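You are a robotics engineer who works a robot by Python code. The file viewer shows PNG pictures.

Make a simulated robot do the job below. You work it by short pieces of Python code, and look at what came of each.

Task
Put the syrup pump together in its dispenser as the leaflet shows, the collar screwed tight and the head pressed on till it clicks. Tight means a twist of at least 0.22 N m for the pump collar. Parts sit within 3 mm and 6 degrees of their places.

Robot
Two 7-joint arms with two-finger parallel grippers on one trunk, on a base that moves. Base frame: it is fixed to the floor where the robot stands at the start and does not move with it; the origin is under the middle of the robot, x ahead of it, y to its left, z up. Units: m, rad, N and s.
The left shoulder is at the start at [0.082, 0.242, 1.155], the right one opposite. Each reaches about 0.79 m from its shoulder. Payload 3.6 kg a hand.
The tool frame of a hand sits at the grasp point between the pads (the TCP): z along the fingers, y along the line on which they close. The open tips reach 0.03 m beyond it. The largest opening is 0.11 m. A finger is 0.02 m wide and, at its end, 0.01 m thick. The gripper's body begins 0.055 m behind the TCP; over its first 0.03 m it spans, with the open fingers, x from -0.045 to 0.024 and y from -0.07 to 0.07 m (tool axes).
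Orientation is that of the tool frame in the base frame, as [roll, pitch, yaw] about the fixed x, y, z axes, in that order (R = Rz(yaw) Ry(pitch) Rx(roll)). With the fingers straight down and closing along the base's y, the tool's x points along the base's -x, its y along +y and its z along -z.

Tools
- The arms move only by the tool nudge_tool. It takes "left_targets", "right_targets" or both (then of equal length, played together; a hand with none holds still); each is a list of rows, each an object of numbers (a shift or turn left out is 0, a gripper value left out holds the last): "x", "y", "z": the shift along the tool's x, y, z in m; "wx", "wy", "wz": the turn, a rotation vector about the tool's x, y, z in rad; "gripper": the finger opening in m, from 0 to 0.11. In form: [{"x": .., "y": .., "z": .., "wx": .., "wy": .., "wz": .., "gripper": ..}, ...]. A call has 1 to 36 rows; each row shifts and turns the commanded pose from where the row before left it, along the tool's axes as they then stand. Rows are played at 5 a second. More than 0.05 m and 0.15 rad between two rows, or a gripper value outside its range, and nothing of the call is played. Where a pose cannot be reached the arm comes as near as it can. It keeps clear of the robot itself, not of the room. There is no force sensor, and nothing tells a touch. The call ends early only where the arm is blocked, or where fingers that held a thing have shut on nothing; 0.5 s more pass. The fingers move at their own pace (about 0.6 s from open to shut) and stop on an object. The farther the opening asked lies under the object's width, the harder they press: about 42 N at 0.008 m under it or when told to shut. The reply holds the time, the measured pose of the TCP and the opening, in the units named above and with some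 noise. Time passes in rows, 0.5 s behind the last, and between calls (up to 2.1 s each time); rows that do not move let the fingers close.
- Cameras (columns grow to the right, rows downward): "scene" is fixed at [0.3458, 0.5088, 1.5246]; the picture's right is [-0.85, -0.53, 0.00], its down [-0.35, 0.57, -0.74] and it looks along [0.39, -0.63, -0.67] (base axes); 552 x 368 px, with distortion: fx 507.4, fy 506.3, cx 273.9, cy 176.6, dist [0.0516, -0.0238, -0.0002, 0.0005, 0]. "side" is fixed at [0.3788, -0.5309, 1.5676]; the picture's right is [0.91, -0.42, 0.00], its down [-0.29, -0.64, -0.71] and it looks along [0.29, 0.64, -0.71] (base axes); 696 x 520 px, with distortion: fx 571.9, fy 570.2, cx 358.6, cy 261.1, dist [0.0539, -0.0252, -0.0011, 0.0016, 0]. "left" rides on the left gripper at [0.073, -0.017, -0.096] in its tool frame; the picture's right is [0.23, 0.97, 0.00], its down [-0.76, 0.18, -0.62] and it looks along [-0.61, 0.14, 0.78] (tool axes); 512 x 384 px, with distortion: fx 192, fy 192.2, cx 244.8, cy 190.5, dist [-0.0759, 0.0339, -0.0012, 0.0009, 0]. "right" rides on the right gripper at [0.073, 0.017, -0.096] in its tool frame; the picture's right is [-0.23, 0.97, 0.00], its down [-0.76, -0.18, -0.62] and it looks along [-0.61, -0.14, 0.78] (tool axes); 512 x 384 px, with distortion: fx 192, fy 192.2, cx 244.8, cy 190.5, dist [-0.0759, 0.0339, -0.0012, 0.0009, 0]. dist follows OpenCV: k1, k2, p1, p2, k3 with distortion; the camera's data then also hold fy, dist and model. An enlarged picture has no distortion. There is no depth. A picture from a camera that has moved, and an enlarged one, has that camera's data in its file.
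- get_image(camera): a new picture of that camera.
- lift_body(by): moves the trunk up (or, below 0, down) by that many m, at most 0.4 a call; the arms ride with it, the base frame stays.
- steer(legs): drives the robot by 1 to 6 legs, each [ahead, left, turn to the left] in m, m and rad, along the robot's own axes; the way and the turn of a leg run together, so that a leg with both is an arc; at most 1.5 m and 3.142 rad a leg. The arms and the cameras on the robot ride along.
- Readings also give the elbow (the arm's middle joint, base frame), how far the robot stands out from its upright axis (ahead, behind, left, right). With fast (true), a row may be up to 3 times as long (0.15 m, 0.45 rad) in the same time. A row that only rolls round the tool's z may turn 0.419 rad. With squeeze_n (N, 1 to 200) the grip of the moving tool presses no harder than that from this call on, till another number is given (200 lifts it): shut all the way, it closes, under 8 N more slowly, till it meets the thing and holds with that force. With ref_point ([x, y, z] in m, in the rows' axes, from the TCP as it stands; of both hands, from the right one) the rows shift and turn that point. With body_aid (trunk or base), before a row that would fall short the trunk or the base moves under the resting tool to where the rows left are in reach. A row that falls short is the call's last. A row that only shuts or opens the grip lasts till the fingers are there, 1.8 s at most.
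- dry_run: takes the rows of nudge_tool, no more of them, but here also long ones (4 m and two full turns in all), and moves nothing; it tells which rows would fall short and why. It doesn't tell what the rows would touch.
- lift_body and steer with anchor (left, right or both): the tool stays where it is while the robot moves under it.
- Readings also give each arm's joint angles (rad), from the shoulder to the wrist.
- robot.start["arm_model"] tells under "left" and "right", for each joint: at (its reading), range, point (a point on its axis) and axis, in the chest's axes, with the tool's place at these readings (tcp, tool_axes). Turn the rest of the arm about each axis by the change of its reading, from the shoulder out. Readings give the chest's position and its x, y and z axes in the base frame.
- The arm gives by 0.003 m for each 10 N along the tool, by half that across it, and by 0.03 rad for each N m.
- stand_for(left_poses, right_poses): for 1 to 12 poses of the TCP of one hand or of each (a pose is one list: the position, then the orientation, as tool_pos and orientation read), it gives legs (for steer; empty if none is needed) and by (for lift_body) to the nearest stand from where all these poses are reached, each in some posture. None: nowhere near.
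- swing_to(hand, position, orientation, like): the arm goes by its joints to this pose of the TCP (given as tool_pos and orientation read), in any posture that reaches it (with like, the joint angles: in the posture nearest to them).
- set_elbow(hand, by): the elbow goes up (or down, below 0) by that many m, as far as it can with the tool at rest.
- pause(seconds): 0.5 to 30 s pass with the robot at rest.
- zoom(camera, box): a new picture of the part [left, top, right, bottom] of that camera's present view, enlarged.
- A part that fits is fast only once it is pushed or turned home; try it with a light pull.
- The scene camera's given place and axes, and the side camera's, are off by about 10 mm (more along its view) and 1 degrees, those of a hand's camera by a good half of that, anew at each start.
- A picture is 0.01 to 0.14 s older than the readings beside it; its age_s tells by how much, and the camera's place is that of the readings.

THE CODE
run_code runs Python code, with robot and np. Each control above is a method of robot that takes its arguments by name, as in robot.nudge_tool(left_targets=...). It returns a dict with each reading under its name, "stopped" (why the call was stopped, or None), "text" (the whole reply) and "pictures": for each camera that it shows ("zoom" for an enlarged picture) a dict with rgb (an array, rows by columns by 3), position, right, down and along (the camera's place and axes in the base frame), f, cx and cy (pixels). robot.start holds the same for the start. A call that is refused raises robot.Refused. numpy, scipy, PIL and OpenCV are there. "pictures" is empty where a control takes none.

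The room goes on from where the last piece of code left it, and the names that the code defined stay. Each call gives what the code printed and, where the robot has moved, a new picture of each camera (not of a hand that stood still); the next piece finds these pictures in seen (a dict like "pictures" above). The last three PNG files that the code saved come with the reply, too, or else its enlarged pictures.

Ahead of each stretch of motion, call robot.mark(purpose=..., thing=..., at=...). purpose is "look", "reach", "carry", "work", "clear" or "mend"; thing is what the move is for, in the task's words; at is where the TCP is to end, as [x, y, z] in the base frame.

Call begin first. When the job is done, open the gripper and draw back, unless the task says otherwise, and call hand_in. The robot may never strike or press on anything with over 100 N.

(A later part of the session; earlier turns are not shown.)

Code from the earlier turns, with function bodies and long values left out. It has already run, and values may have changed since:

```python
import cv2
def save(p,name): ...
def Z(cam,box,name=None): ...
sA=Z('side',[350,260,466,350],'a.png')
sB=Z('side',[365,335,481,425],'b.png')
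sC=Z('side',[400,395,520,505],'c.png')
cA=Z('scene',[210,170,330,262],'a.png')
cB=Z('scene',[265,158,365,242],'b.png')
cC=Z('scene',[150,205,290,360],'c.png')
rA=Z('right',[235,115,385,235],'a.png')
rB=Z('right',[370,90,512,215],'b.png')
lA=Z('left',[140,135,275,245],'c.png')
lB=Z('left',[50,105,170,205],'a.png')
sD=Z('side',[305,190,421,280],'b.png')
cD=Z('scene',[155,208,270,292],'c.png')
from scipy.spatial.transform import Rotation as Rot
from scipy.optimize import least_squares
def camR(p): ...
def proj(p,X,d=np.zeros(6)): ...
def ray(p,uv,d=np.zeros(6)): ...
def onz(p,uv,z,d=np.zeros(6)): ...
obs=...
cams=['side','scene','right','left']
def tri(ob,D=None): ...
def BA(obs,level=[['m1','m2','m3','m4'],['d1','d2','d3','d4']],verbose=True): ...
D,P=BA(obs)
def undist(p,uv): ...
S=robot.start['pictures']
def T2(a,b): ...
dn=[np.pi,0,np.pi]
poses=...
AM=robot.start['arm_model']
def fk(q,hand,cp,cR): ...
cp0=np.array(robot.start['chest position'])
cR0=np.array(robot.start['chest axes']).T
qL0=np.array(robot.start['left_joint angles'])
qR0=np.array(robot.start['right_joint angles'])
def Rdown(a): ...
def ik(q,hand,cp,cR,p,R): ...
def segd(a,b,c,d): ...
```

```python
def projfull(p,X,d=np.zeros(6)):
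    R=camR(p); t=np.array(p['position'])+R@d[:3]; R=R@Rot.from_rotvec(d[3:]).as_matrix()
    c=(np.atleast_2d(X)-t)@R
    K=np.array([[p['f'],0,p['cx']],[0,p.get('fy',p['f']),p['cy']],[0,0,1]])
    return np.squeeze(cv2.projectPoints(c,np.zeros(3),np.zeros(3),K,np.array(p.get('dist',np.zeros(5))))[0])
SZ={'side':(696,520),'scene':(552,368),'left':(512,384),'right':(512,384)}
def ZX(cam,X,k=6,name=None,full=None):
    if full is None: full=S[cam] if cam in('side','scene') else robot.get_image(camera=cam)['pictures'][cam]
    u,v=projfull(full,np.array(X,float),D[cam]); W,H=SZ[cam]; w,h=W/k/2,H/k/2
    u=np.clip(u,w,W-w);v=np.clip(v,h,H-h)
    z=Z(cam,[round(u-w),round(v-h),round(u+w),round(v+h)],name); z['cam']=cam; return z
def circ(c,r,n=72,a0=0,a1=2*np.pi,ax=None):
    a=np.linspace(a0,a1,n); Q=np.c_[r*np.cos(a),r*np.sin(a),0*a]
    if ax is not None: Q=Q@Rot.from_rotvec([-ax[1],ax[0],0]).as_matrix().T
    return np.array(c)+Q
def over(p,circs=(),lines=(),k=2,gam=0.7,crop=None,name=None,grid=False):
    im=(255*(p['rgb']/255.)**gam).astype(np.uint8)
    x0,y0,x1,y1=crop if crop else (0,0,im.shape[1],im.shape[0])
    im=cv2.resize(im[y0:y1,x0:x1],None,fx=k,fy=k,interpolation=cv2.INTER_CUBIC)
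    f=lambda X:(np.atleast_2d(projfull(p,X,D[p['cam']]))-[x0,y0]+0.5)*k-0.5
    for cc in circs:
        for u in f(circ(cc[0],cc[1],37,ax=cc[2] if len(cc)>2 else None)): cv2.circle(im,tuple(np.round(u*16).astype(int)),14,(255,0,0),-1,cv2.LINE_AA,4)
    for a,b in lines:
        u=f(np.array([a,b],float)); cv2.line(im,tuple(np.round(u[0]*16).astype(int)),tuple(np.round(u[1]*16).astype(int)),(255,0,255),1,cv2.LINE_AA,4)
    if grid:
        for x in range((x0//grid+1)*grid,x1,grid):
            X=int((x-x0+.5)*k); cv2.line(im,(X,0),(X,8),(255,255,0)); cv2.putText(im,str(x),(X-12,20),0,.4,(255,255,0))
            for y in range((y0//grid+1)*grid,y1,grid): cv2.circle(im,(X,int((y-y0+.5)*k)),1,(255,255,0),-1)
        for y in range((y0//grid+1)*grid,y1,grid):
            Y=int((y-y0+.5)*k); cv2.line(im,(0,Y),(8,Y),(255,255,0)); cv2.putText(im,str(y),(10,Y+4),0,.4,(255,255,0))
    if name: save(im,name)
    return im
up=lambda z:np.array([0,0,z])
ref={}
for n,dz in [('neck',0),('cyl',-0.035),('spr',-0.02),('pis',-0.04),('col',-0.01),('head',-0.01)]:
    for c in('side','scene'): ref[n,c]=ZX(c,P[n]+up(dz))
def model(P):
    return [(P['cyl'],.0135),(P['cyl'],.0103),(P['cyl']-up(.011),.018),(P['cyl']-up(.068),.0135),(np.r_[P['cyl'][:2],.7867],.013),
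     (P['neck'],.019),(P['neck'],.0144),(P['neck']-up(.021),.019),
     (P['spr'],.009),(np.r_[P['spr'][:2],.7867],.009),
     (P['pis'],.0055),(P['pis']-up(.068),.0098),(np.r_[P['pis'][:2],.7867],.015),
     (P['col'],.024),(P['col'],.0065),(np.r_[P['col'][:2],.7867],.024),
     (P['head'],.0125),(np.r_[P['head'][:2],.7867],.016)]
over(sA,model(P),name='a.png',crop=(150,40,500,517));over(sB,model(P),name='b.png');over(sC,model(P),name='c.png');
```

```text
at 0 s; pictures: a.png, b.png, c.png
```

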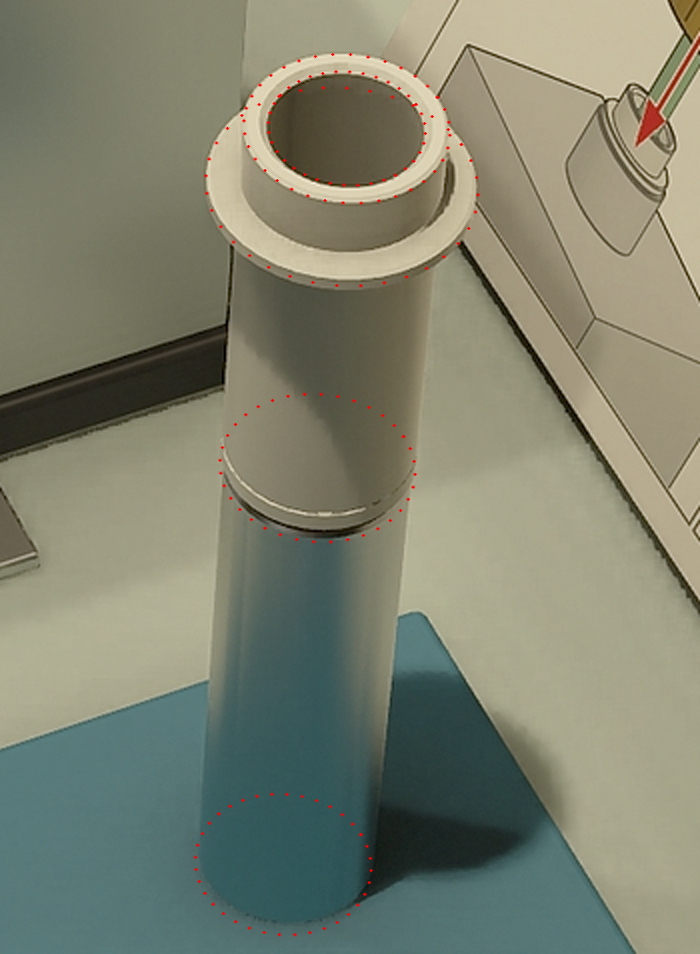

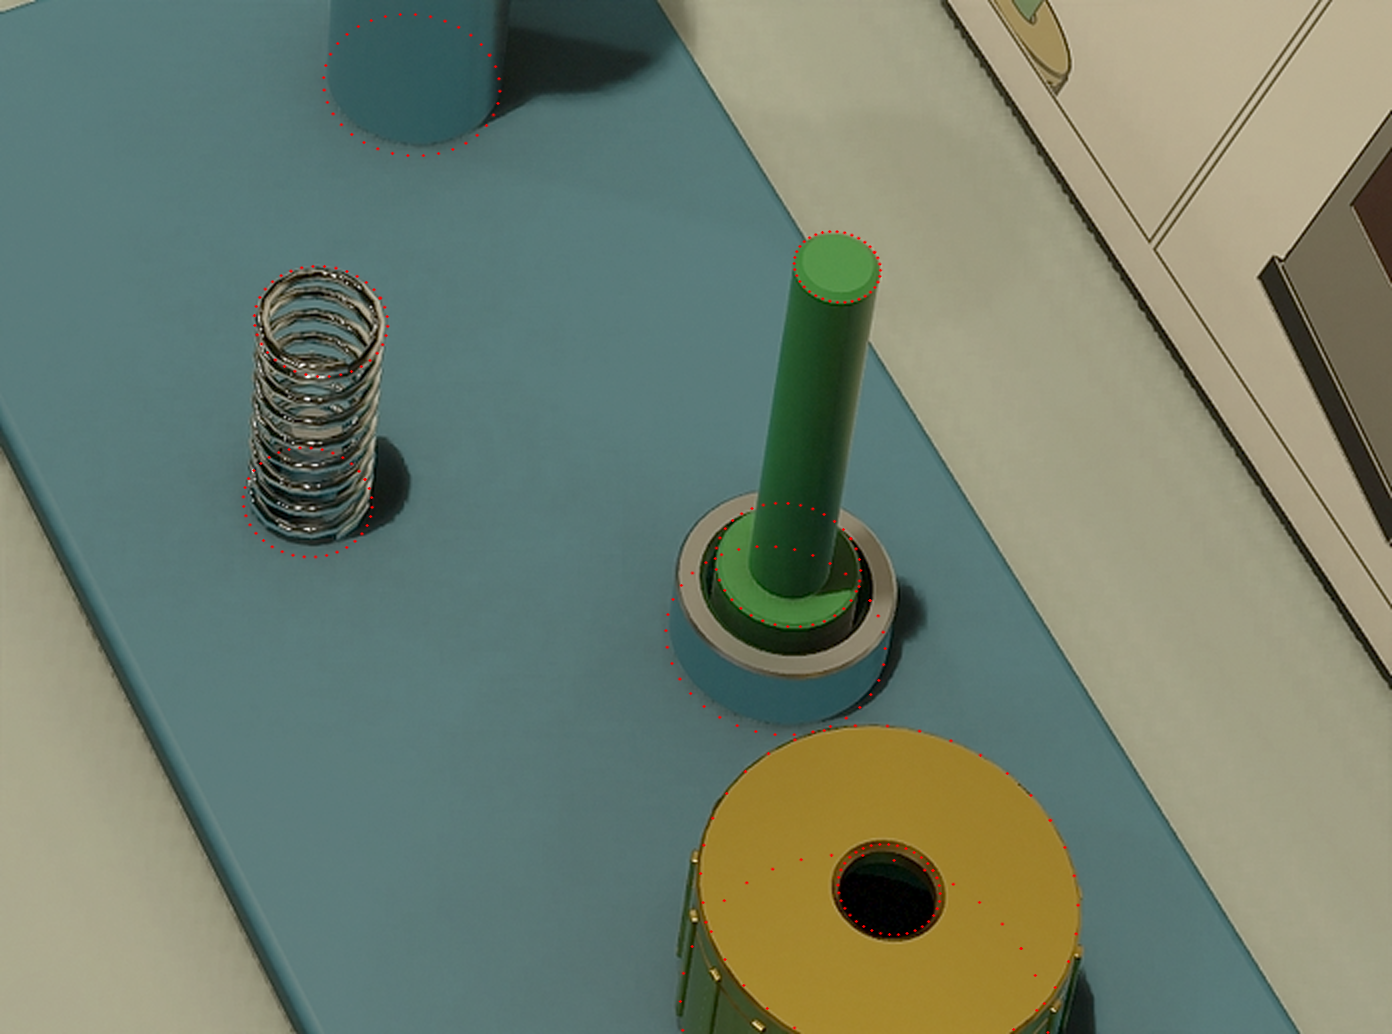

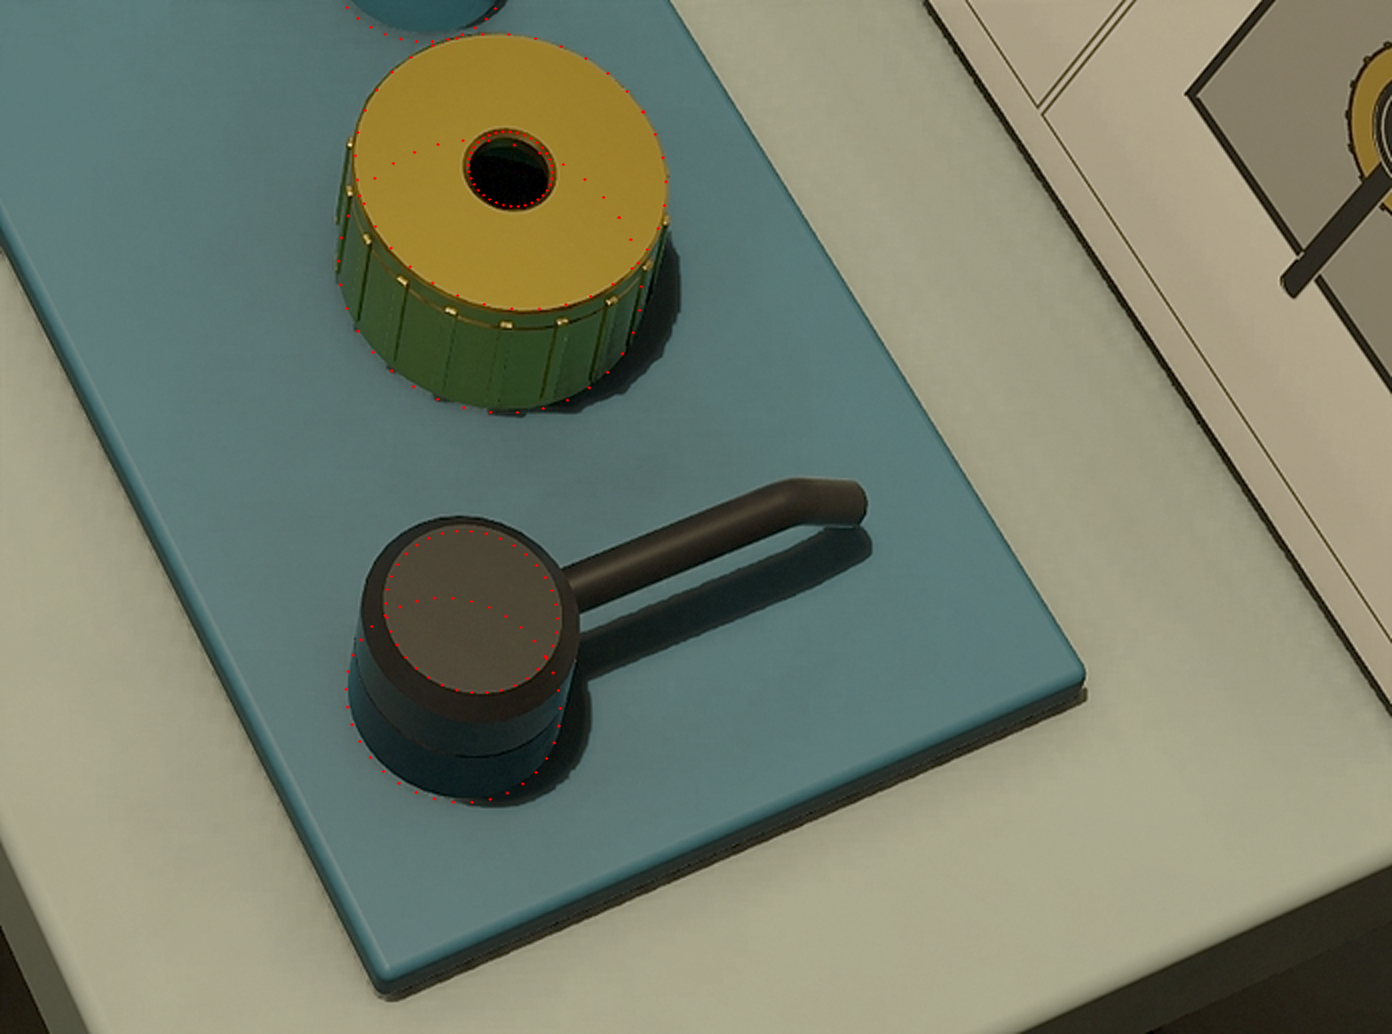

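```python
robot.mark(purpose='reach',thing='pump cylinder',at=[0.693,-0.013,0.966])
r=robot.steer(legs=[[0.22,-0.30,0.0]])
print(r['text'])
```

```text
time: 3.2
left_tool_pos: [0.6104, -0.1696, 1.1584]
left_orientation: [3.139, 0.001, -3.141]
left_grip_width: 0.11
left_joint angles: [2.433, 0.634, -1.721, 1.976, 2.82, -1.96, 1.951]
left_elbow: [0.5135, 0.1032, 1.321]
right_tool_pos: [0.6547, -0.5681, 1.1336]
right_orientation: [3.141, -0.002, -3.141]
right_grip_width: 0.1101
right_joint angles: [2.265, 0.972, -1.656, 1.925, -1.976, 2.244, -2.962]
right_elbow: [0.4811, -0.7826, 1.2509]
trunk travel left (down, up): [-0.271, 0.492]
robot x, y, heading: [0.225, -0.3043, 0.004]
stands out: [0.49, 0.328, 0.467, 0.551]
chest position: [0.2837, -0.3031, 1.1587]
chest axes: [[0.9844, 0.0017, -0.1757], [-0.0016, 1.0, 0.0006], [0.1757, -0.0003, 0.9845]]
at 3 s; pictures: scene, right, left, side
```

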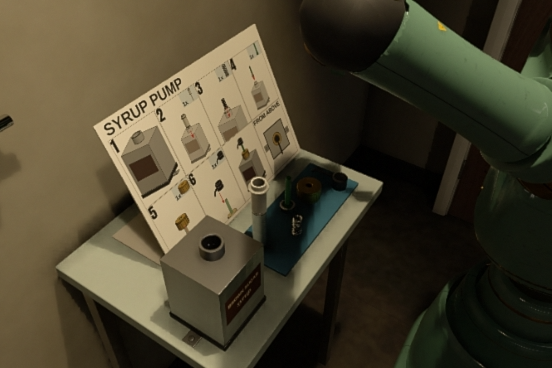

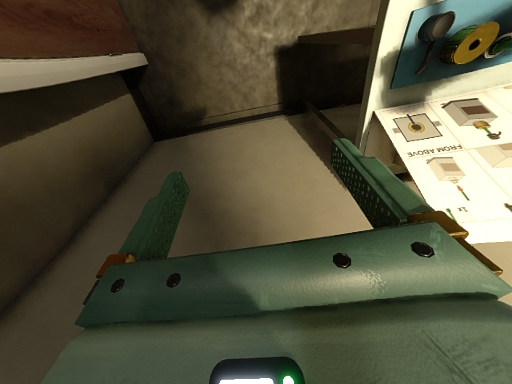

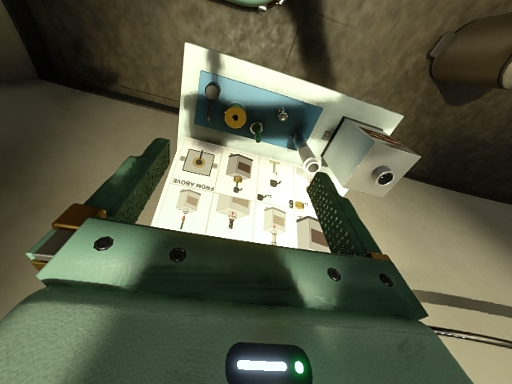

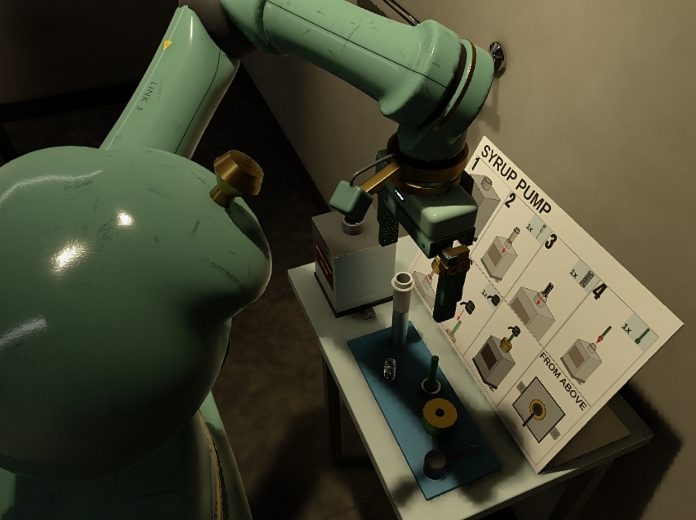

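```python
def state(n=1):
    ps=[];Rs=[]
    for i in range(n):
        g=robot.get_image(camera='left')
        if 'left_tool_pos' in g:
            ps.append(g['left_tool_pos']);Rs.append(g['left_orientation'])
    return g,ps,Rs
g,ps,Rs=state(3); print(g['text'],ps,Rs)
for i in range(3):
    f=robot.get_image(camera='left')['pictures']['left']; print(f['position'],f['right'],f['along'])
MAT=0.7883
def model(P):
    m=P['m1'][2]+0.0016
    return [(P['cyl'],.0135),(P['cyl'],.0103),(P['cyl']-up(.011),.018),(P['cyl']-up(.066),.0135),(np.r_[P['cyl'][:2],m],.013),
     (P['neck'],.019),(P['neck'],.0144),(P['neck']-up(.021),.019),
     (P['spr'],.009),(np.r_[P['spr'][:2],m],.009),
     (P['pis'],.0055),(P['pis']-up(.068),.0098),(np.r_[P['pis'][:2],m],.015),
     (P['col'],.024),(P['col'],.0065),(np.r_[P['col'][:2],m],.024),
     (P['head'],.0125),(np.r_[P['head'][:2],m],.016)]
l1=ZX('left',(P['col']+P['head'])/2,k=5); l2=ZX('left',(P['spr']+P['cyl'])/2,k=4); l3=ZX('left',P['neck']-up(.04),k=4)
over(l1,model(P),name='a.png',grid=50);over(l2,model(P),name='b.png',grid=50);over(l3,model(P),name='c.png',grid=50);
```

```text
taken [] []
[ 0.5383 -0.1886  1.2535] [-0.228   0.9737  0.0024] [ 0.6047  0.1435 -0.7834]
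[ 0.5383 -0.1886  1.2535] [-0.228   0.9737  0.0024] [ 0.6047  0.1435 -0.7834]
[ 0.5383 -0.1886  1.2535] [-0.228   0.9737  0.0024] [ 0.6047  0.1435 -0.7834]
at 3 s; pictures: a.png, b.png, c.png
```

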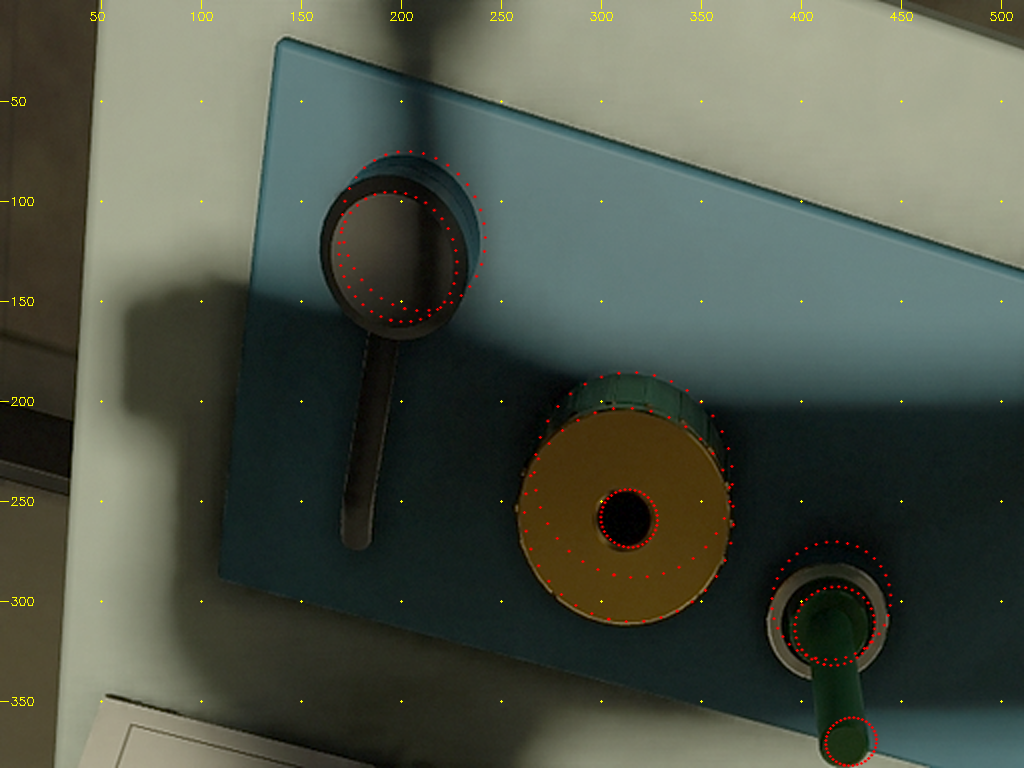

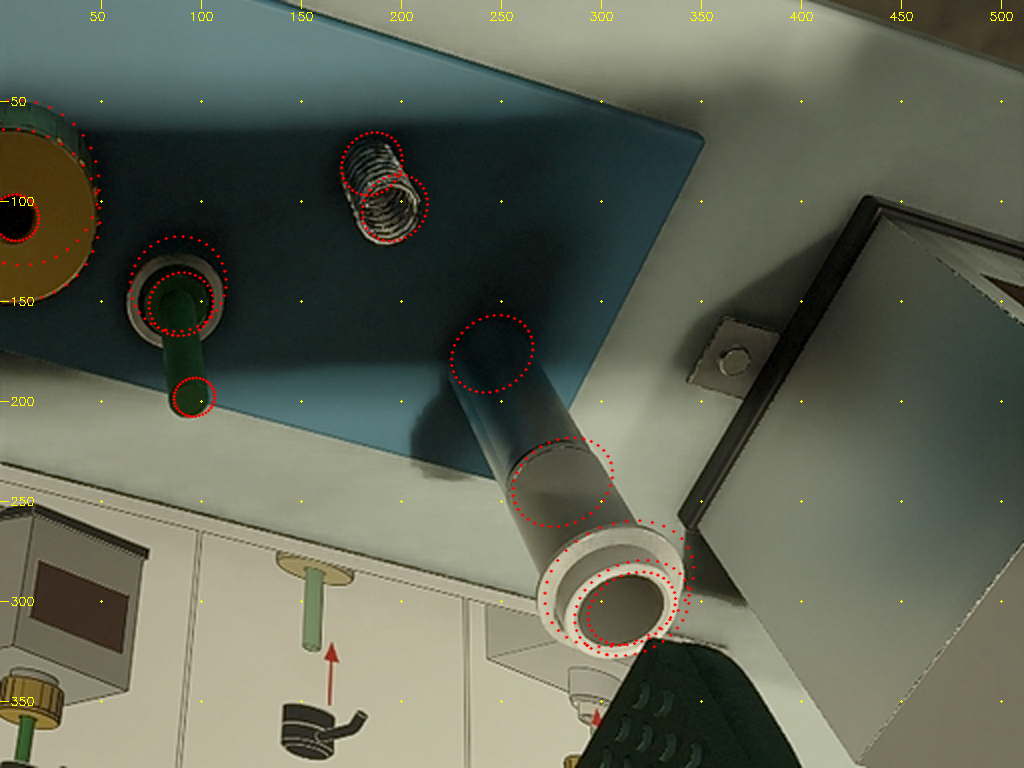

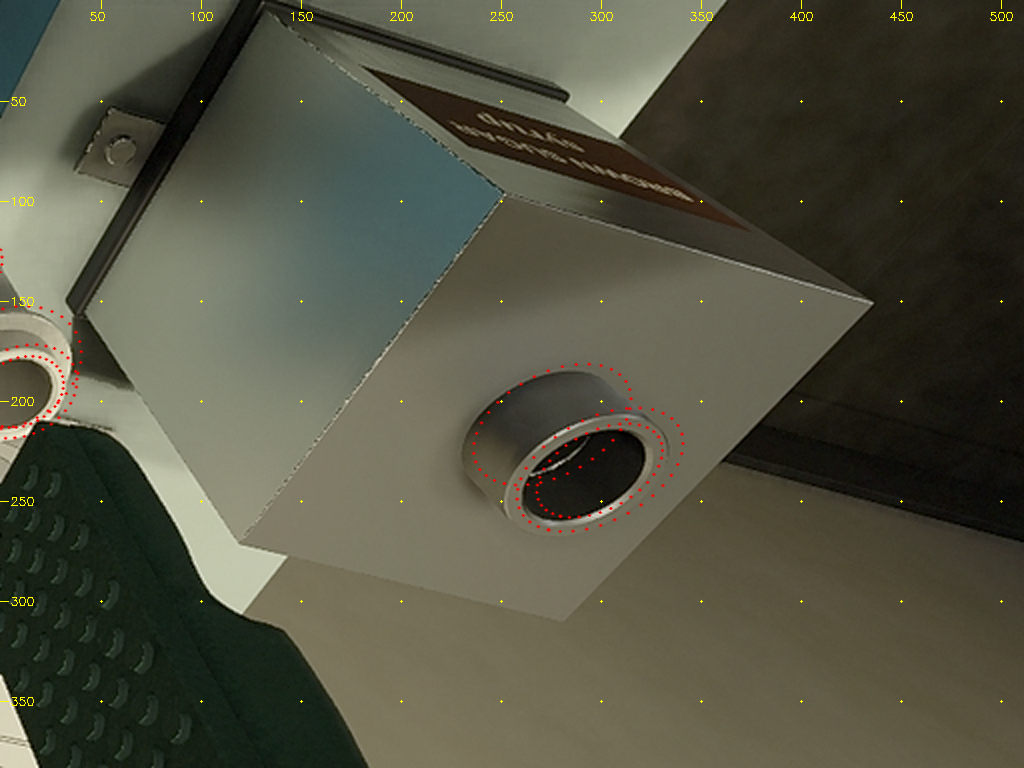

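```python
for p in (lA,lB): p['view']='L0'
for p in (rA,rB): p['view']='R0'
for p in (l1,l2,l3): p['view']='L1'
add={'neck':[(l3,291.7,235.7)],'cyl':[(l2,309.7,304)],'pis':[(l1,421.5,371),(l2,93.5,198.5)],'col':[(l1,311.5,258.5)],'head':[(l1,195.5,128.5)],'spr':[(l2,194,104.5)],
'm1':[(l1,139,19)],'m2':[(l1,108.5,288)],'m3':[(l2,351,68)],'d1':[(l3,251.5,96)],'d2':[(l3,120,271)],'d3':[(l3,281,310)],'d4':[(l3,436,151)],'bolt':[(l2,367.5,180.5),(l3,60.5,75)]}
for n in add: obs[n]+=add[n]
VS={'L0':(.003,.003),'R0':(.003,.003)}
def BA2(obs,level=[['m1','m2','m3','m4'],['d1','d2','d3','d4']],verbose=True,extra=None):
    names=list(obs); views=sorted({p['view'] for n in names for p,_,_ in obs[n] if 'view' in p})
    nv=len(views); o=24+6*nv
    x0=np.r_[np.zeros(o),np.concatenate([tri(obs[n],D) for n in names])]
    def unpack(x):
        return ({c:x[6*i:6*i+6] for i,c in enumerate(cams)},{v:x[24+6*i:30+6*i] for i,v in enumerate(views)},{n:x[o+3*i:o+3+3*i] for i,n in enumerate(names)})
    def res(x):
        D,V,P=unpack(x); r=[]
        for n in names:
            for p,u,v in obs[n]:
                r+=list((proj(p,P[n],D[p['cam']]+V.get(p.get('view'),0))-[u,v])/p.get('sig',1.0)/(1.6 if n[0]=='m' else 1))
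        for c in cams:
            k=1 if c in('side','scene') else 0.55
            r+=list(D[c]/(k*np.array([.006,.006,.01,.01,.01,.01])))
        for v in views:
            a,b=VS.get(v,(.0005,.0015)); r+=list(V[v]/np.array([a]*3+[b]*3))
        for g in level:
            zz=np.array([P[n][2] for n in g]); r+=list((zz-zz.mean())/0.0002)
        r+=list((np.mean([P[k] for k in('d1','d2','d3','d4')],0)-P['neck'])[:2]/0.0002)
        return np.array(r)
    s=least_squares(res,x0,x_scale=0.01); D_,V,P=unpack(s.x)
    sd=np.sqrt(np.diag(np.linalg.inv(s.jac.T@s.jac)))
    if verbose:
        print('cost',s.cost,len(s.fun)-len(s.x))
        for i,c in enumerate(cams): print(c,D_[c],sd[6*i:6*i+6])
        for v in views: print(v,V[v])
        for i,n in enumerate(names): print(n,P[n],sd[o+3*i:o+3+3*i],np.round(max(np.abs(proj(p,P[n],D_[p['cam']]+V.get(p.get('view'),0))-[u,v]).max() for p,u,v in obs[n]),1))
    return D_,V,P
D,V,P=BA2(obs)
def Tof(r):
    T=np.eye(4);T[:3,:3]=Rot.from_euler('xyz',r['left_orientation']).as_matrix();T[:3,3]=r['left_tool_pos'];return T
Tc=Tof(r); gc=0.11; r_L1=r
def mkT(p,a=0,R=None):
    T=np.eye(4);T[:3,:3]=Rdown(a) if R is None else R;T[:3,3]=p;return T
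def rows_from(T0,Ts,gs=None):
    rows=[];T=T0
    for i,T1 in enumerate(Ts):
        d=T[:3,:3].T@(T1[:3,3]-T[:3,3]); w=Rot.from_matrix(T[:3,:3].T@T1[:3,:3]).as_rotvec()
        row={k:float(v) for k,v in zip(['x','y','z','wx','wy','wz'],np.r_[d,w]) if abs(v)>1e-9}
        if gs is not None and gs[i] is not None: row['gripper']=float(gs[i])
        if not row: row={'z':0.0}
        rows.append(row);T=T1
    return rows
def interp(T0,T1,s):
    T=np.eye(4);T[:3,3]=T0[:3,3]+(T1[:3,3]-T0[:3,3])*s
    T[:3,:3]=T0[:3,:3]@Rot.from_rotvec(s*Rot.from_matrix(T0[:3,:3].T@T1[:3,:3]).as_rotvec()).as_matrix();return T
def ease(n): 
    s=np.arange(1,n+1)/n; return 0.35*s+0.65*(3*s*s-2*s**3)
T1=mkT(P['cyl']+up(0.055))
d=robot.dry_run(left_targets=rows_from(Tc,[interp(Tc,T1,s) for s in ease(9)])); print(d)
```

```text
cost 30.298199432146628 107
side [-0.0006 -0.0025  0.0029  0.0052  0.0062  0.0011] [0.0034 0.0032 0.0044 0.0029 0.0036 0.0032]
scene [-0.003  -0.002   0.0038 -0.0016  0.0086 -0.0004] [0.0038 0.0036 0.0055 0.0029 0.0035 0.0036]
right [-0.0027 -0.0005  0.001   0.0011 -0.0015 -0.0004] [0.0027 0.0027 0.0038 0.004  0.0042 0.0036]
left [ 0.0021 -0.     -0.0003 -0.0017  0.0024 -0.0043] [0.0025 0.0024 0.0034 0.0033 0.003  0.0031]
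L0 [ 0.0001 -0.0011  0.0008 -0.0003  0.0007  0.0012]
L1 [ 0.      0.     -0.     -0.0001  0.     -0.0006]
R0 [-0.0022 -0.0004  0.0003  0.0003 -0.0005 -0.0001]
neck [0.6796 0.1371 0.948 ] [0.0034 0.0033 0.0039] 1.4
cyl [ 0.6944 -0.0141  0.9423] [0.0034 0.0028 0.0039] 1.4
pis [ 0.6957 -0.1197  0.8706] [0.0035 0.0027 0.0043] 0.4
col [ 0.6774 -0.1747  0.8158] [0.0035 0.0027 0.0046] 0.8
head [ 0.6363 -0.2339  0.8121] [0.0034 0.0028 0.0046] 2.1
spr [ 0.6471 -0.0727  0.8272] [0.0033 0.0028 0.0045] 0.3
m1 [ 0.6058 -0.2668  0.7836] [0.0034 0.0029 0.0048] 2.4
m2 [ 0.7254 -0.2711  0.7837] [0.0038 0.003  0.0048] 2.3
m3 [0.6164 0.0235 0.7837] [0.0034 0.0031 0.0048] 1.4
m4 [0.7358 0.0196 0.7837] [0.0039 0.0032 0.0048] 0.7
d1 [0.6229 0.0841 0.9268] [0.0032 0.0031 0.0039] 0.8
d2 [0.7324 0.0805 0.9268] [0.0036 0.0031 0.004 ] 1.7
d3 [0.7364 0.1901 0.9268] [0.0037 0.0036 0.004 ] 1.4
d4 [0.6267 0.1935 0.9269] [0.0033 0.0035 0.004 ] 0.8
bolt [0.6775 0.0672 0.7832] [0.0036 0.0032 0.0049] 2.3
{'stopped': None, 'text': 'every row is in reach', 'every row is in reach': '', 'pictures': {}}
at 3 s; pictures: scene, side
```

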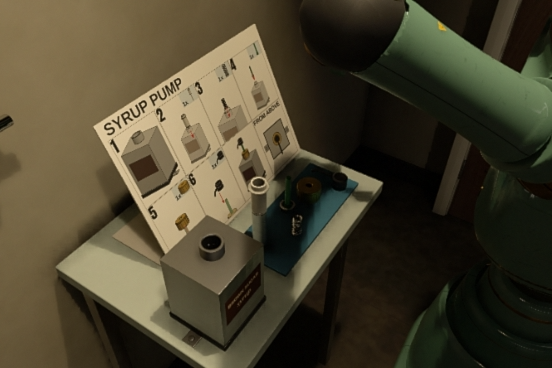

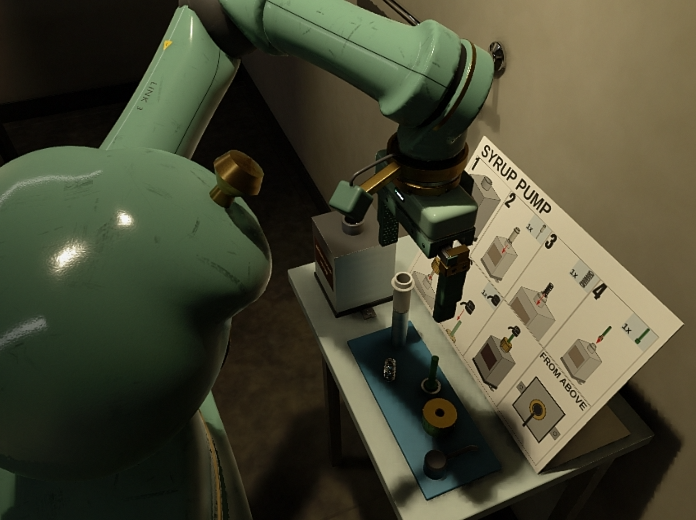

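```python
LOG=[]
def bez(pts,n,a0=0,a1=None,e=True):
    pts=np.array(pts,float); a1=a0 if a1 is None else a1
    t=np.linspace(0,1,400)[:,None,None]; Q=np.repeat(pts[None],400,0)
    while Q.shape[1]>1: Q=Q[:,:-1]*(1-t)+Q[:,1:]*t
    Q=Q[:,0]; L=np.r_[0,np.cumsum(np.linalg.norm(np.diff(Q,axis=0),axis=1))]+np.linspace(0,1e-9,400)
    ss=ease(n) if e else np.arange(1,n+1)/n
    return [mkT([np.interp(s*L[-1],L,Q[:,k]) for k in range(3)],a0+(a1-a0)*s) for s in ss]
def play(Ts,gs=None,show=True,**kw):
    global Tc,r
    rows=rows_from(Tc,Ts,gs)
    r=robot.nudge_tool(left_targets=rows,**kw)
    Tc=Ts[-1].copy(); Tm=Tof(r); LOG.append((Tc.copy(),Tm,r))
    if show: print('stop',r['stopped'],'t',r['time'],'cmd',Tc[:3,3],'meas-cmd mm',np.round((Tm[:3,3]-Tc[:3,3])*1e3,1),'rot mrad',np.round(Rot.from_matrix(Tm[:3,:3]@Tc[:3,:3].T).as_rotvec()*1e3,1),'grip',r['left_grip_width'],'q',r['left_joint angles'])
    if r['stopped']: print(r['text'])
    return r
p0=Tc[:3,3]; p1=P['cyl']+up(0.055)
robot.mark(purpose='reach',thing='pump cylinder',at=list(P['cyl']+up(0.022)))
Ts=bez([p0,p1+up(0.09),p1],10)
play(Ts,list(np.linspace(0.104,0.05,10)))
print(r['text'])
```

```text
stop None t 5.7 cmd [ 0.6944 -0.0141  0.9973] meas-cmd mm [-2.1 -0.9 -1.9] rot mrad [-1.6  6.   4.6] grip 0.0498 q [1.981, 1.009, -1.766, 1.904, 2.286, -1.862, 1.477]
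time: 5.7
left_tool_pos: [0.6923, -0.015, 0.9954]
left_orientation: [-3.14, -0.006, -3.137]
left_grip_width: 0.0498
left_joint angles: [1.981, 1.009, -1.766, 1.904, 2.286, -1.862, 1.477]
left_elbow: [0.4905, 0.1874, 1.1943]
right_tool_pos: [0.6521, -0.5663, 1.1347]
right_orientation: [-3.141, 0.0, -3.141]
right_grip_width: 0.1101
right_joint angles: [2.265, 0.972, -1.656, 1.925, -1.976, 2.244, -2.962]
right_elbow: [0.4776, -0.7837, 1.2504]
left joints allow a turn about the tool's z of: [5.061, -1.92]
trunk travel left (down, up): [-0.271, 0.492]
robot x, y, heading: [0.2248, -0.304, 0.004]
stands out: [0.529, 0.328, 0.56, 0.55]
chest position: [0.2823, -0.3012, 1.1588]
chest axes: [[0.9846, 0.0015, -0.1749], [-0.0016, 1.0, 0.0], [0.1749, 0.0003, 0.9846]]
at 6 s; pictures: scene, left, side
```

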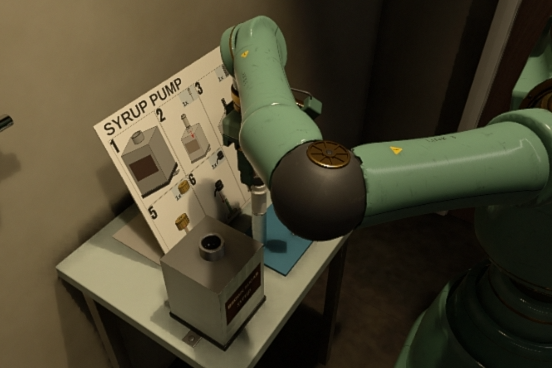

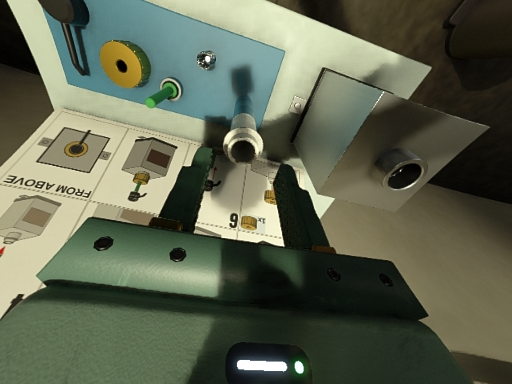

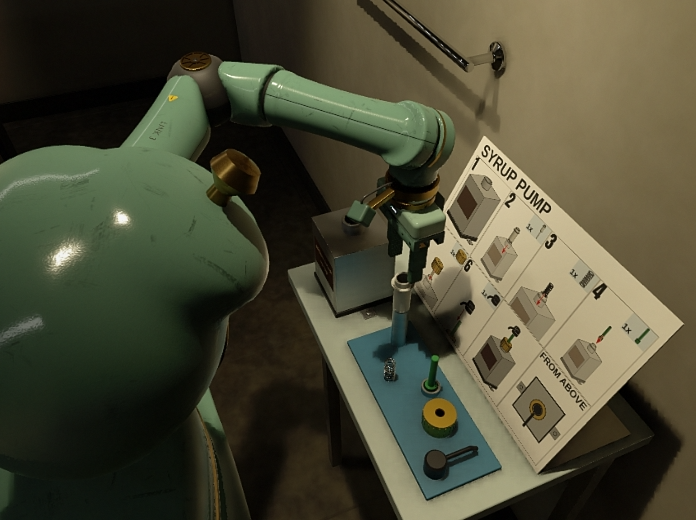

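```python
def fingers(T,w,zt=0.03):
    L=[]
    f=lambda x,y,z:T[:3,:3]@[x,y,z]+T[:3,3]
    for s in(1,-1):
        y0,y1=s*w/2,s*(w/2+.01)
        c=[f(.01,y0,zt),f(-.01,y0,zt),f(-.01,y1,zt),f(.01,y1,zt)]
        L+=[(c[i],c[(i+1)%4]) for i in range(4)]+[(c[0],f(.01,y0,-.02)),(c[1],f(-.01,y0,-.02))]
    return L
r_L2=r
FL=fingers(Tof(r),r['left_grip_width'])
m1=ZX('left',P['cyl']+up(0.015),k=3.5); m2=ZX('left',P['neck']-up(.03),k=2.4); m3=ZX('left',P['pis']-up(.03),k=2.4)
s2=ZX('side',P['cyl']+up(0.03)); c2=ZX('scene',P['cyl']+up(0.03))
over(m1,model(P),FL,name='a.png',grid=50);over(s2,model(P),FL,name='b.png',grid=50,gam=.5);over(c2,model(P),FL,name='c.png',grid=50,gam=.5);
print(m1['position'],m1['along'],seen['left']['position'],seen['left']['along'])
```

```text
[ 0.62   -0.0321  1.0938] [ 0.6034  0.1449 -0.7842] [ 0.62   -0.0321  1.0938] [ 0.6034  0.1449 -0.7842]
at 6 s; pictures: a.png, b.png, c.png
```

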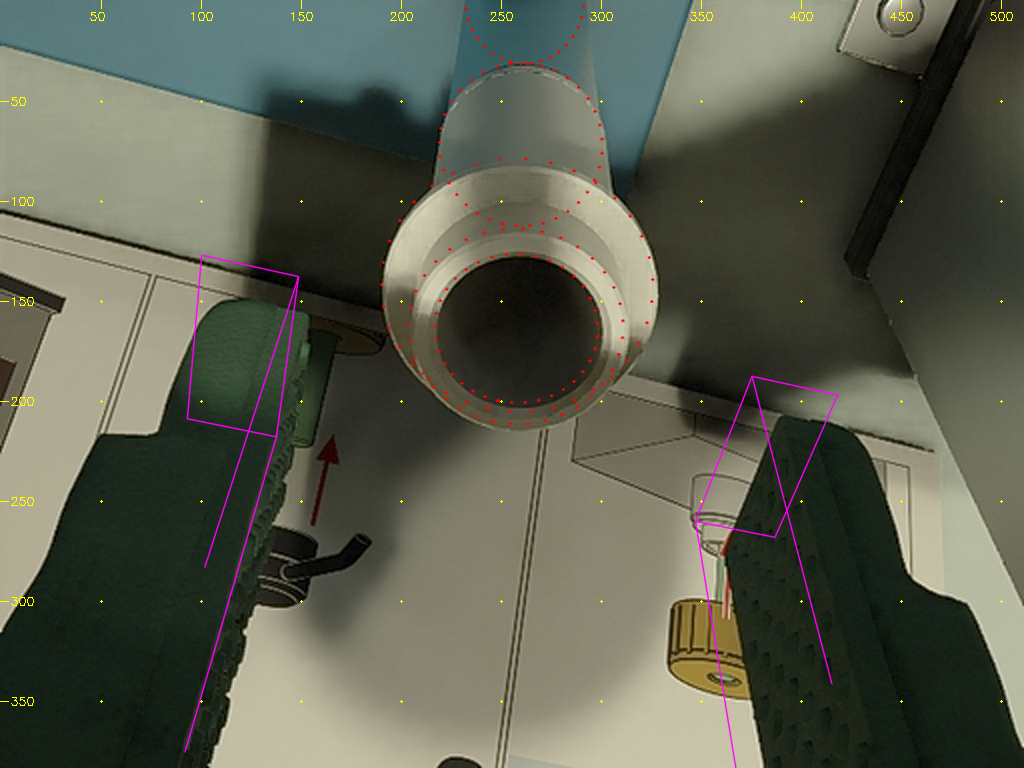

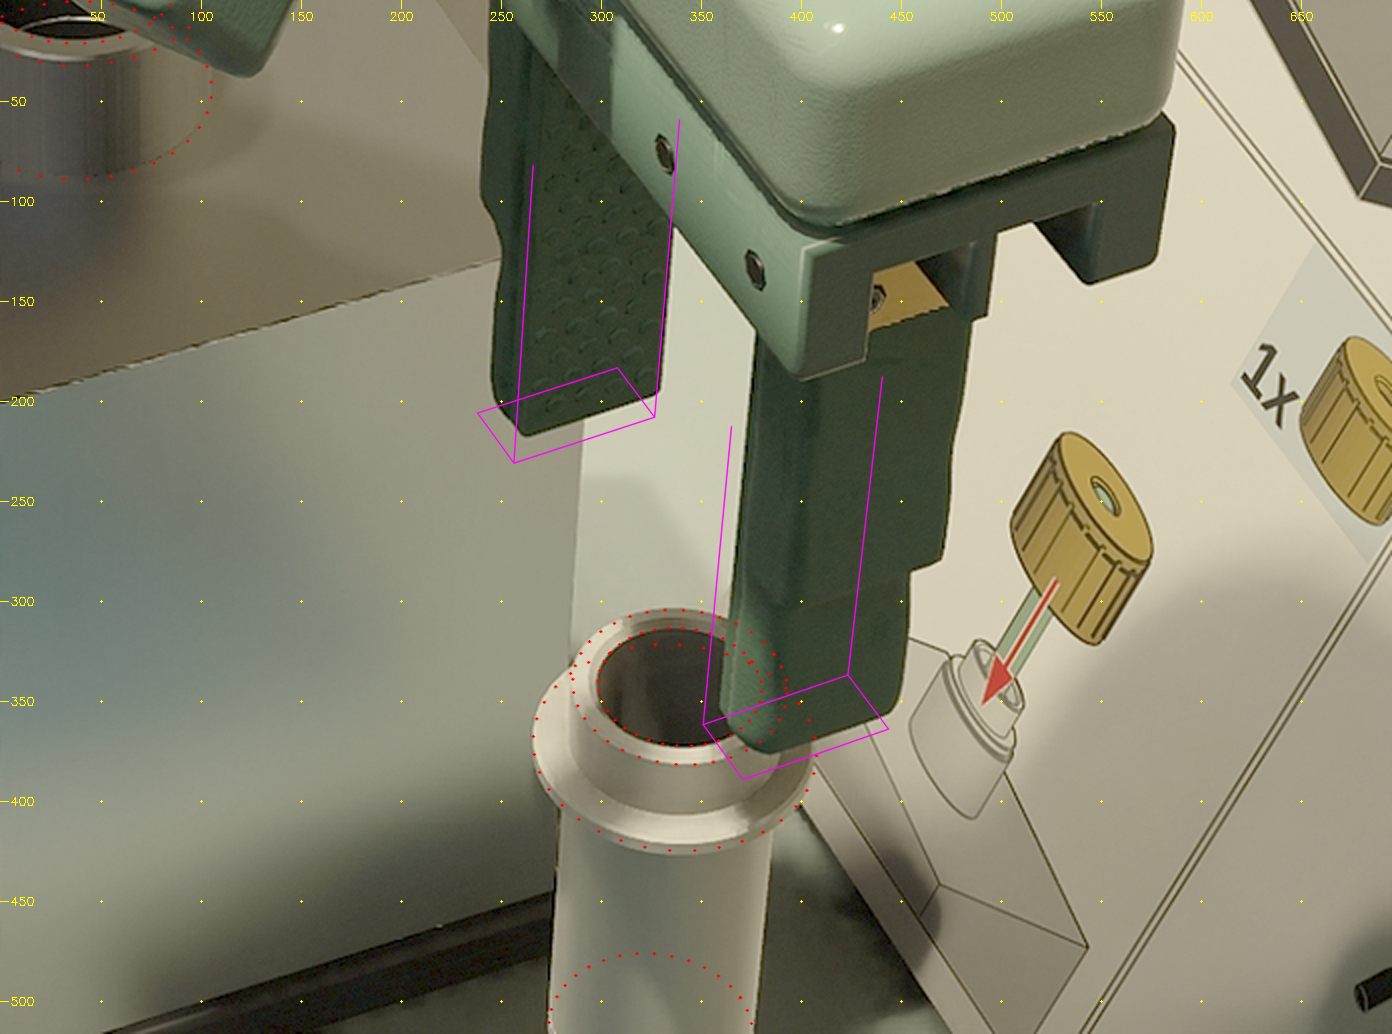

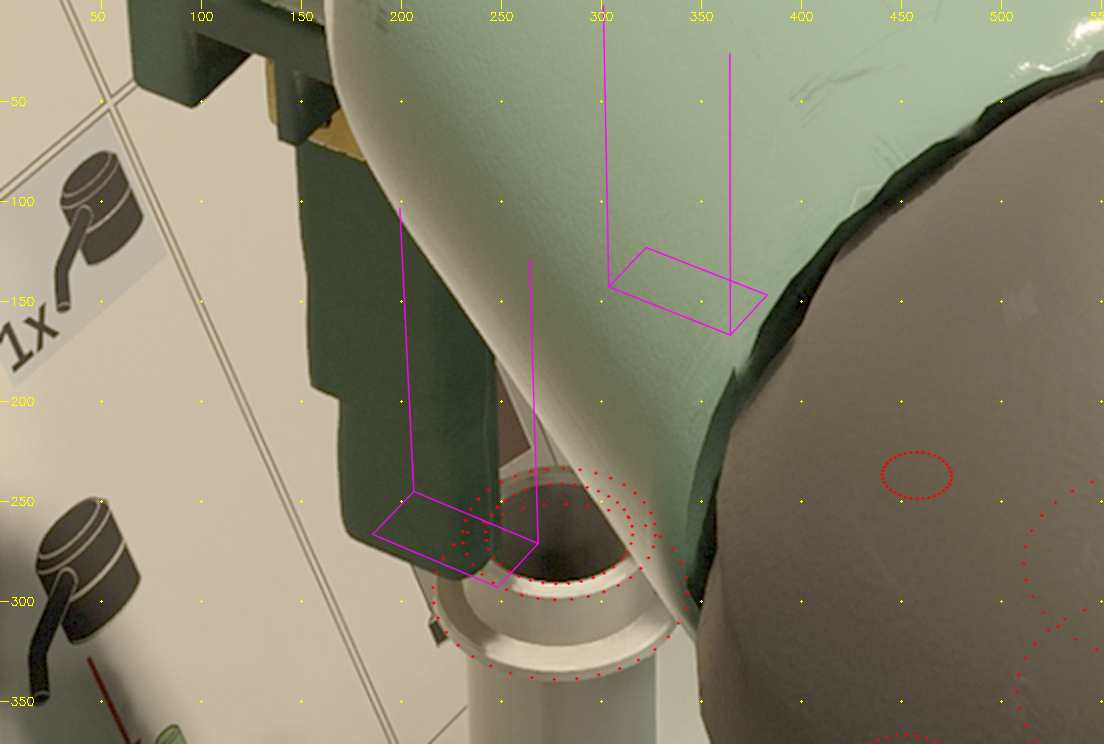

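```python
over(m2,model(P),name='a.png',grid=50);over(m3,model(P),name='b.png',grid=50);
```

```text
at 6 s; pictures: a.png, b.png
```

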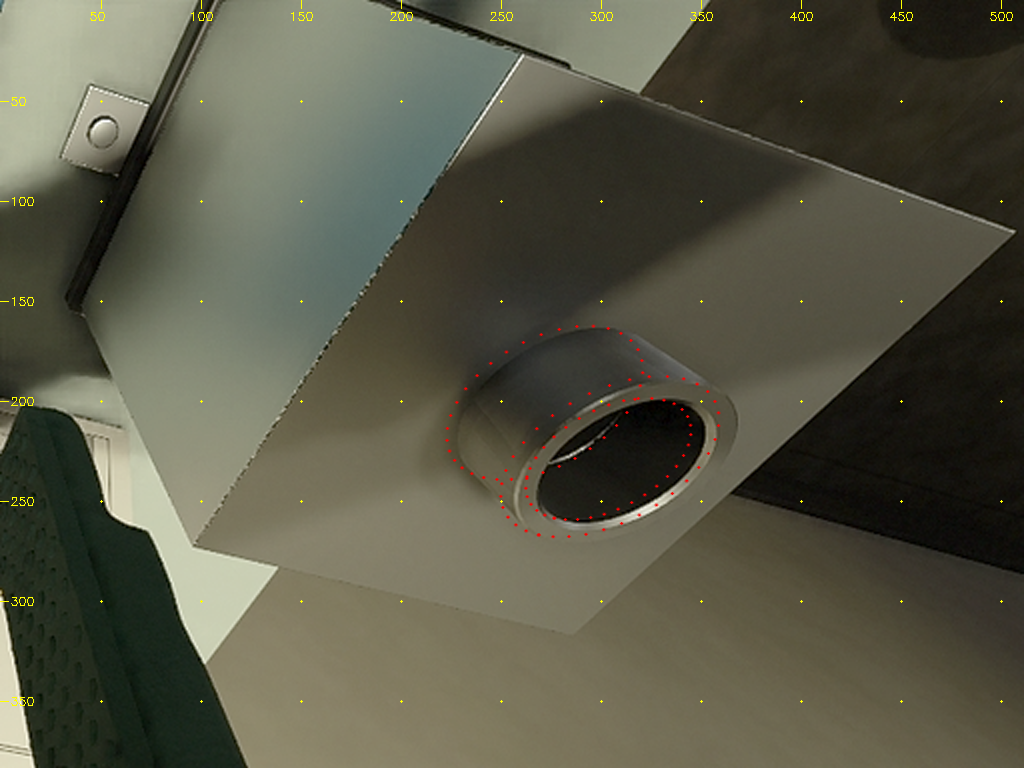

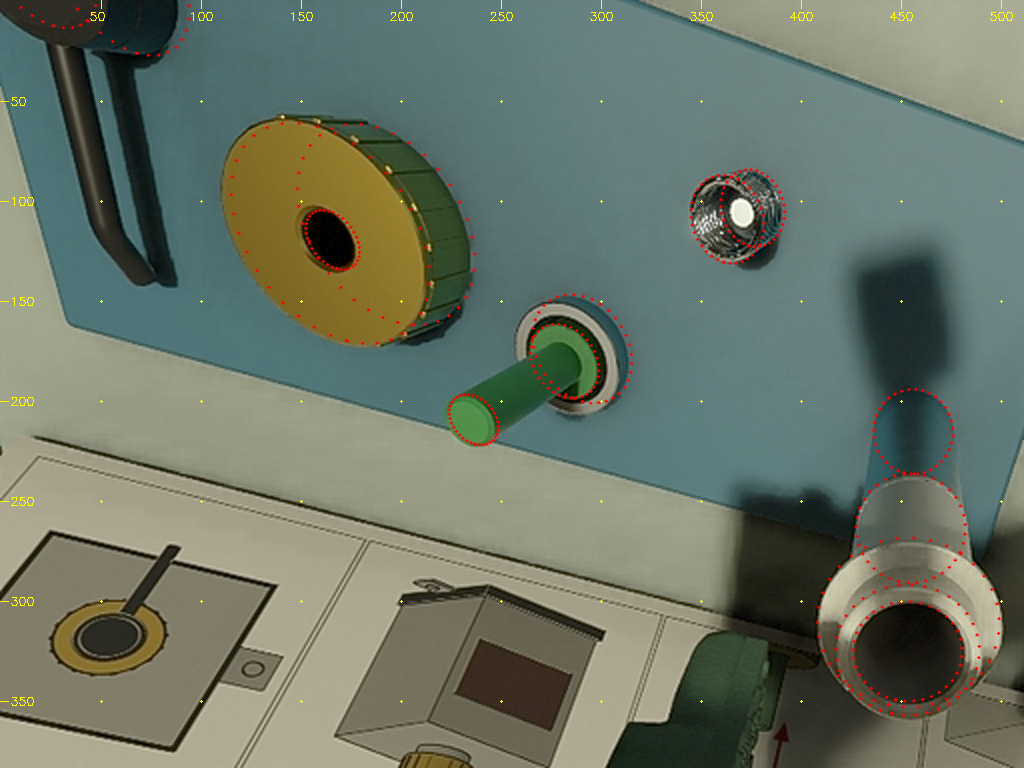

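```python
print(r_L1['pictures'].keys(), r_L2['pictures'].keys())
def Tcam(p):
    T=np.eye(4);T[:3,:3]=camR(p);T[:3,3]=p['position'];return T
fr=robot.get_image(camera='right')['pictures']['right']
for rr,p,h in [(robot.start,S['left'],'left'),(r_L1,l1,'left'),(r_L2,m1,'left'),(robot.start,S['right'],'right'),(r_L2,fr,'right')]+([(r_L1,r_L1['pictures']['right'],'right')] if 'right' in r_L1['pictures'] else []):
    T=np.eye(4);T[:3,:3]=Rot.from_euler('xyz',rr[h+'_orientation']).as_matrix();T[:3,3]=rr[h+'_tool_pos']
    M=np.linalg.inv(T)@Tcam(p); print(h,M[:3,3],M[:3,:3].T.ravel(), p['position'])
    t,Rt,_=fk(np.array(rr[h+'_joint angles']),h,np.array(rr['chest position']),np.array(rr['chest axes']).T); print('   fk-meas',t-T[:3,3],Rot.from_matrix(Rt@T[:3,:3].T).as_rotvec())
m4=Z('left',[90,205,200,288]);m4['cam']='left'; m5=Z('left',[305,235,415,318]);m5['cam']='left'
m6=Z('left',[195,135,305,218]);m6['cam']='left'
over(m4,name='a.png',grid=50,gam=.5);over(m5,name='b.png',grid=50,gam=.5);over(m6,name='c.png',grid=50,gam=.45);
```

```text
dict_keys([]) dict_keys([])
left [ 0.0717 -0.0177 -0.0971] [ 0.2289  0.9734 -0.0005 -0.7637  0.1793 -0.6201 -0.6036  0.1424  0.7845] [0.3182 0.1142 1.2546]
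   fk-meas [0.0009 0.0007 0.0009] [0.0001 0.0014 0.0009]
left [ 0.072  -0.0187 -0.0952] [ 0.2274  0.9738 -0.0001 -0.7638  0.1783 -0.6203 -0.604   0.1411  0.7844] [ 0.5383 -0.1886  1.2535]
   fk-meas [-0.0005 -0.0009  0.0001] [-0.0016  0.003   0.0013]
left [ 0.073  -0.0169 -0.0979] [ 0.2298  0.9732  0.0004 -0.7593  0.1796 -0.6254 -0.6088  0.1434  0.7803] [ 0.62   -0.0321  1.0938]
   fk-meas [-0.      0.0011  0.002 ] [-0.0002 -0.0018  0.0017]
right [ 0.0728  0.018  -0.0952] [-0.2269  0.9739 -0.0016 -0.762  -0.1786 -0.6225 -0.6065 -0.14    0.7826] [ 0.3616 -0.2486  1.2305]
   fk-meas [ 0.0001  0.0015 -0.0002] [0.0001 0.0007 0.0018]
right [ 0.0708  0.0162 -0.0969] [-0.228   0.9737  0.0012 -0.7619 -0.1776 -0.6229 -0.6062 -0.143   0.7823] [ 0.5813 -0.5501  1.2316]
   fk-meas [0.0008 0.     0.0013] [0.0007 0.0015 0.0018]
at 6 s; pictures: a.png, b.png, c.png
```

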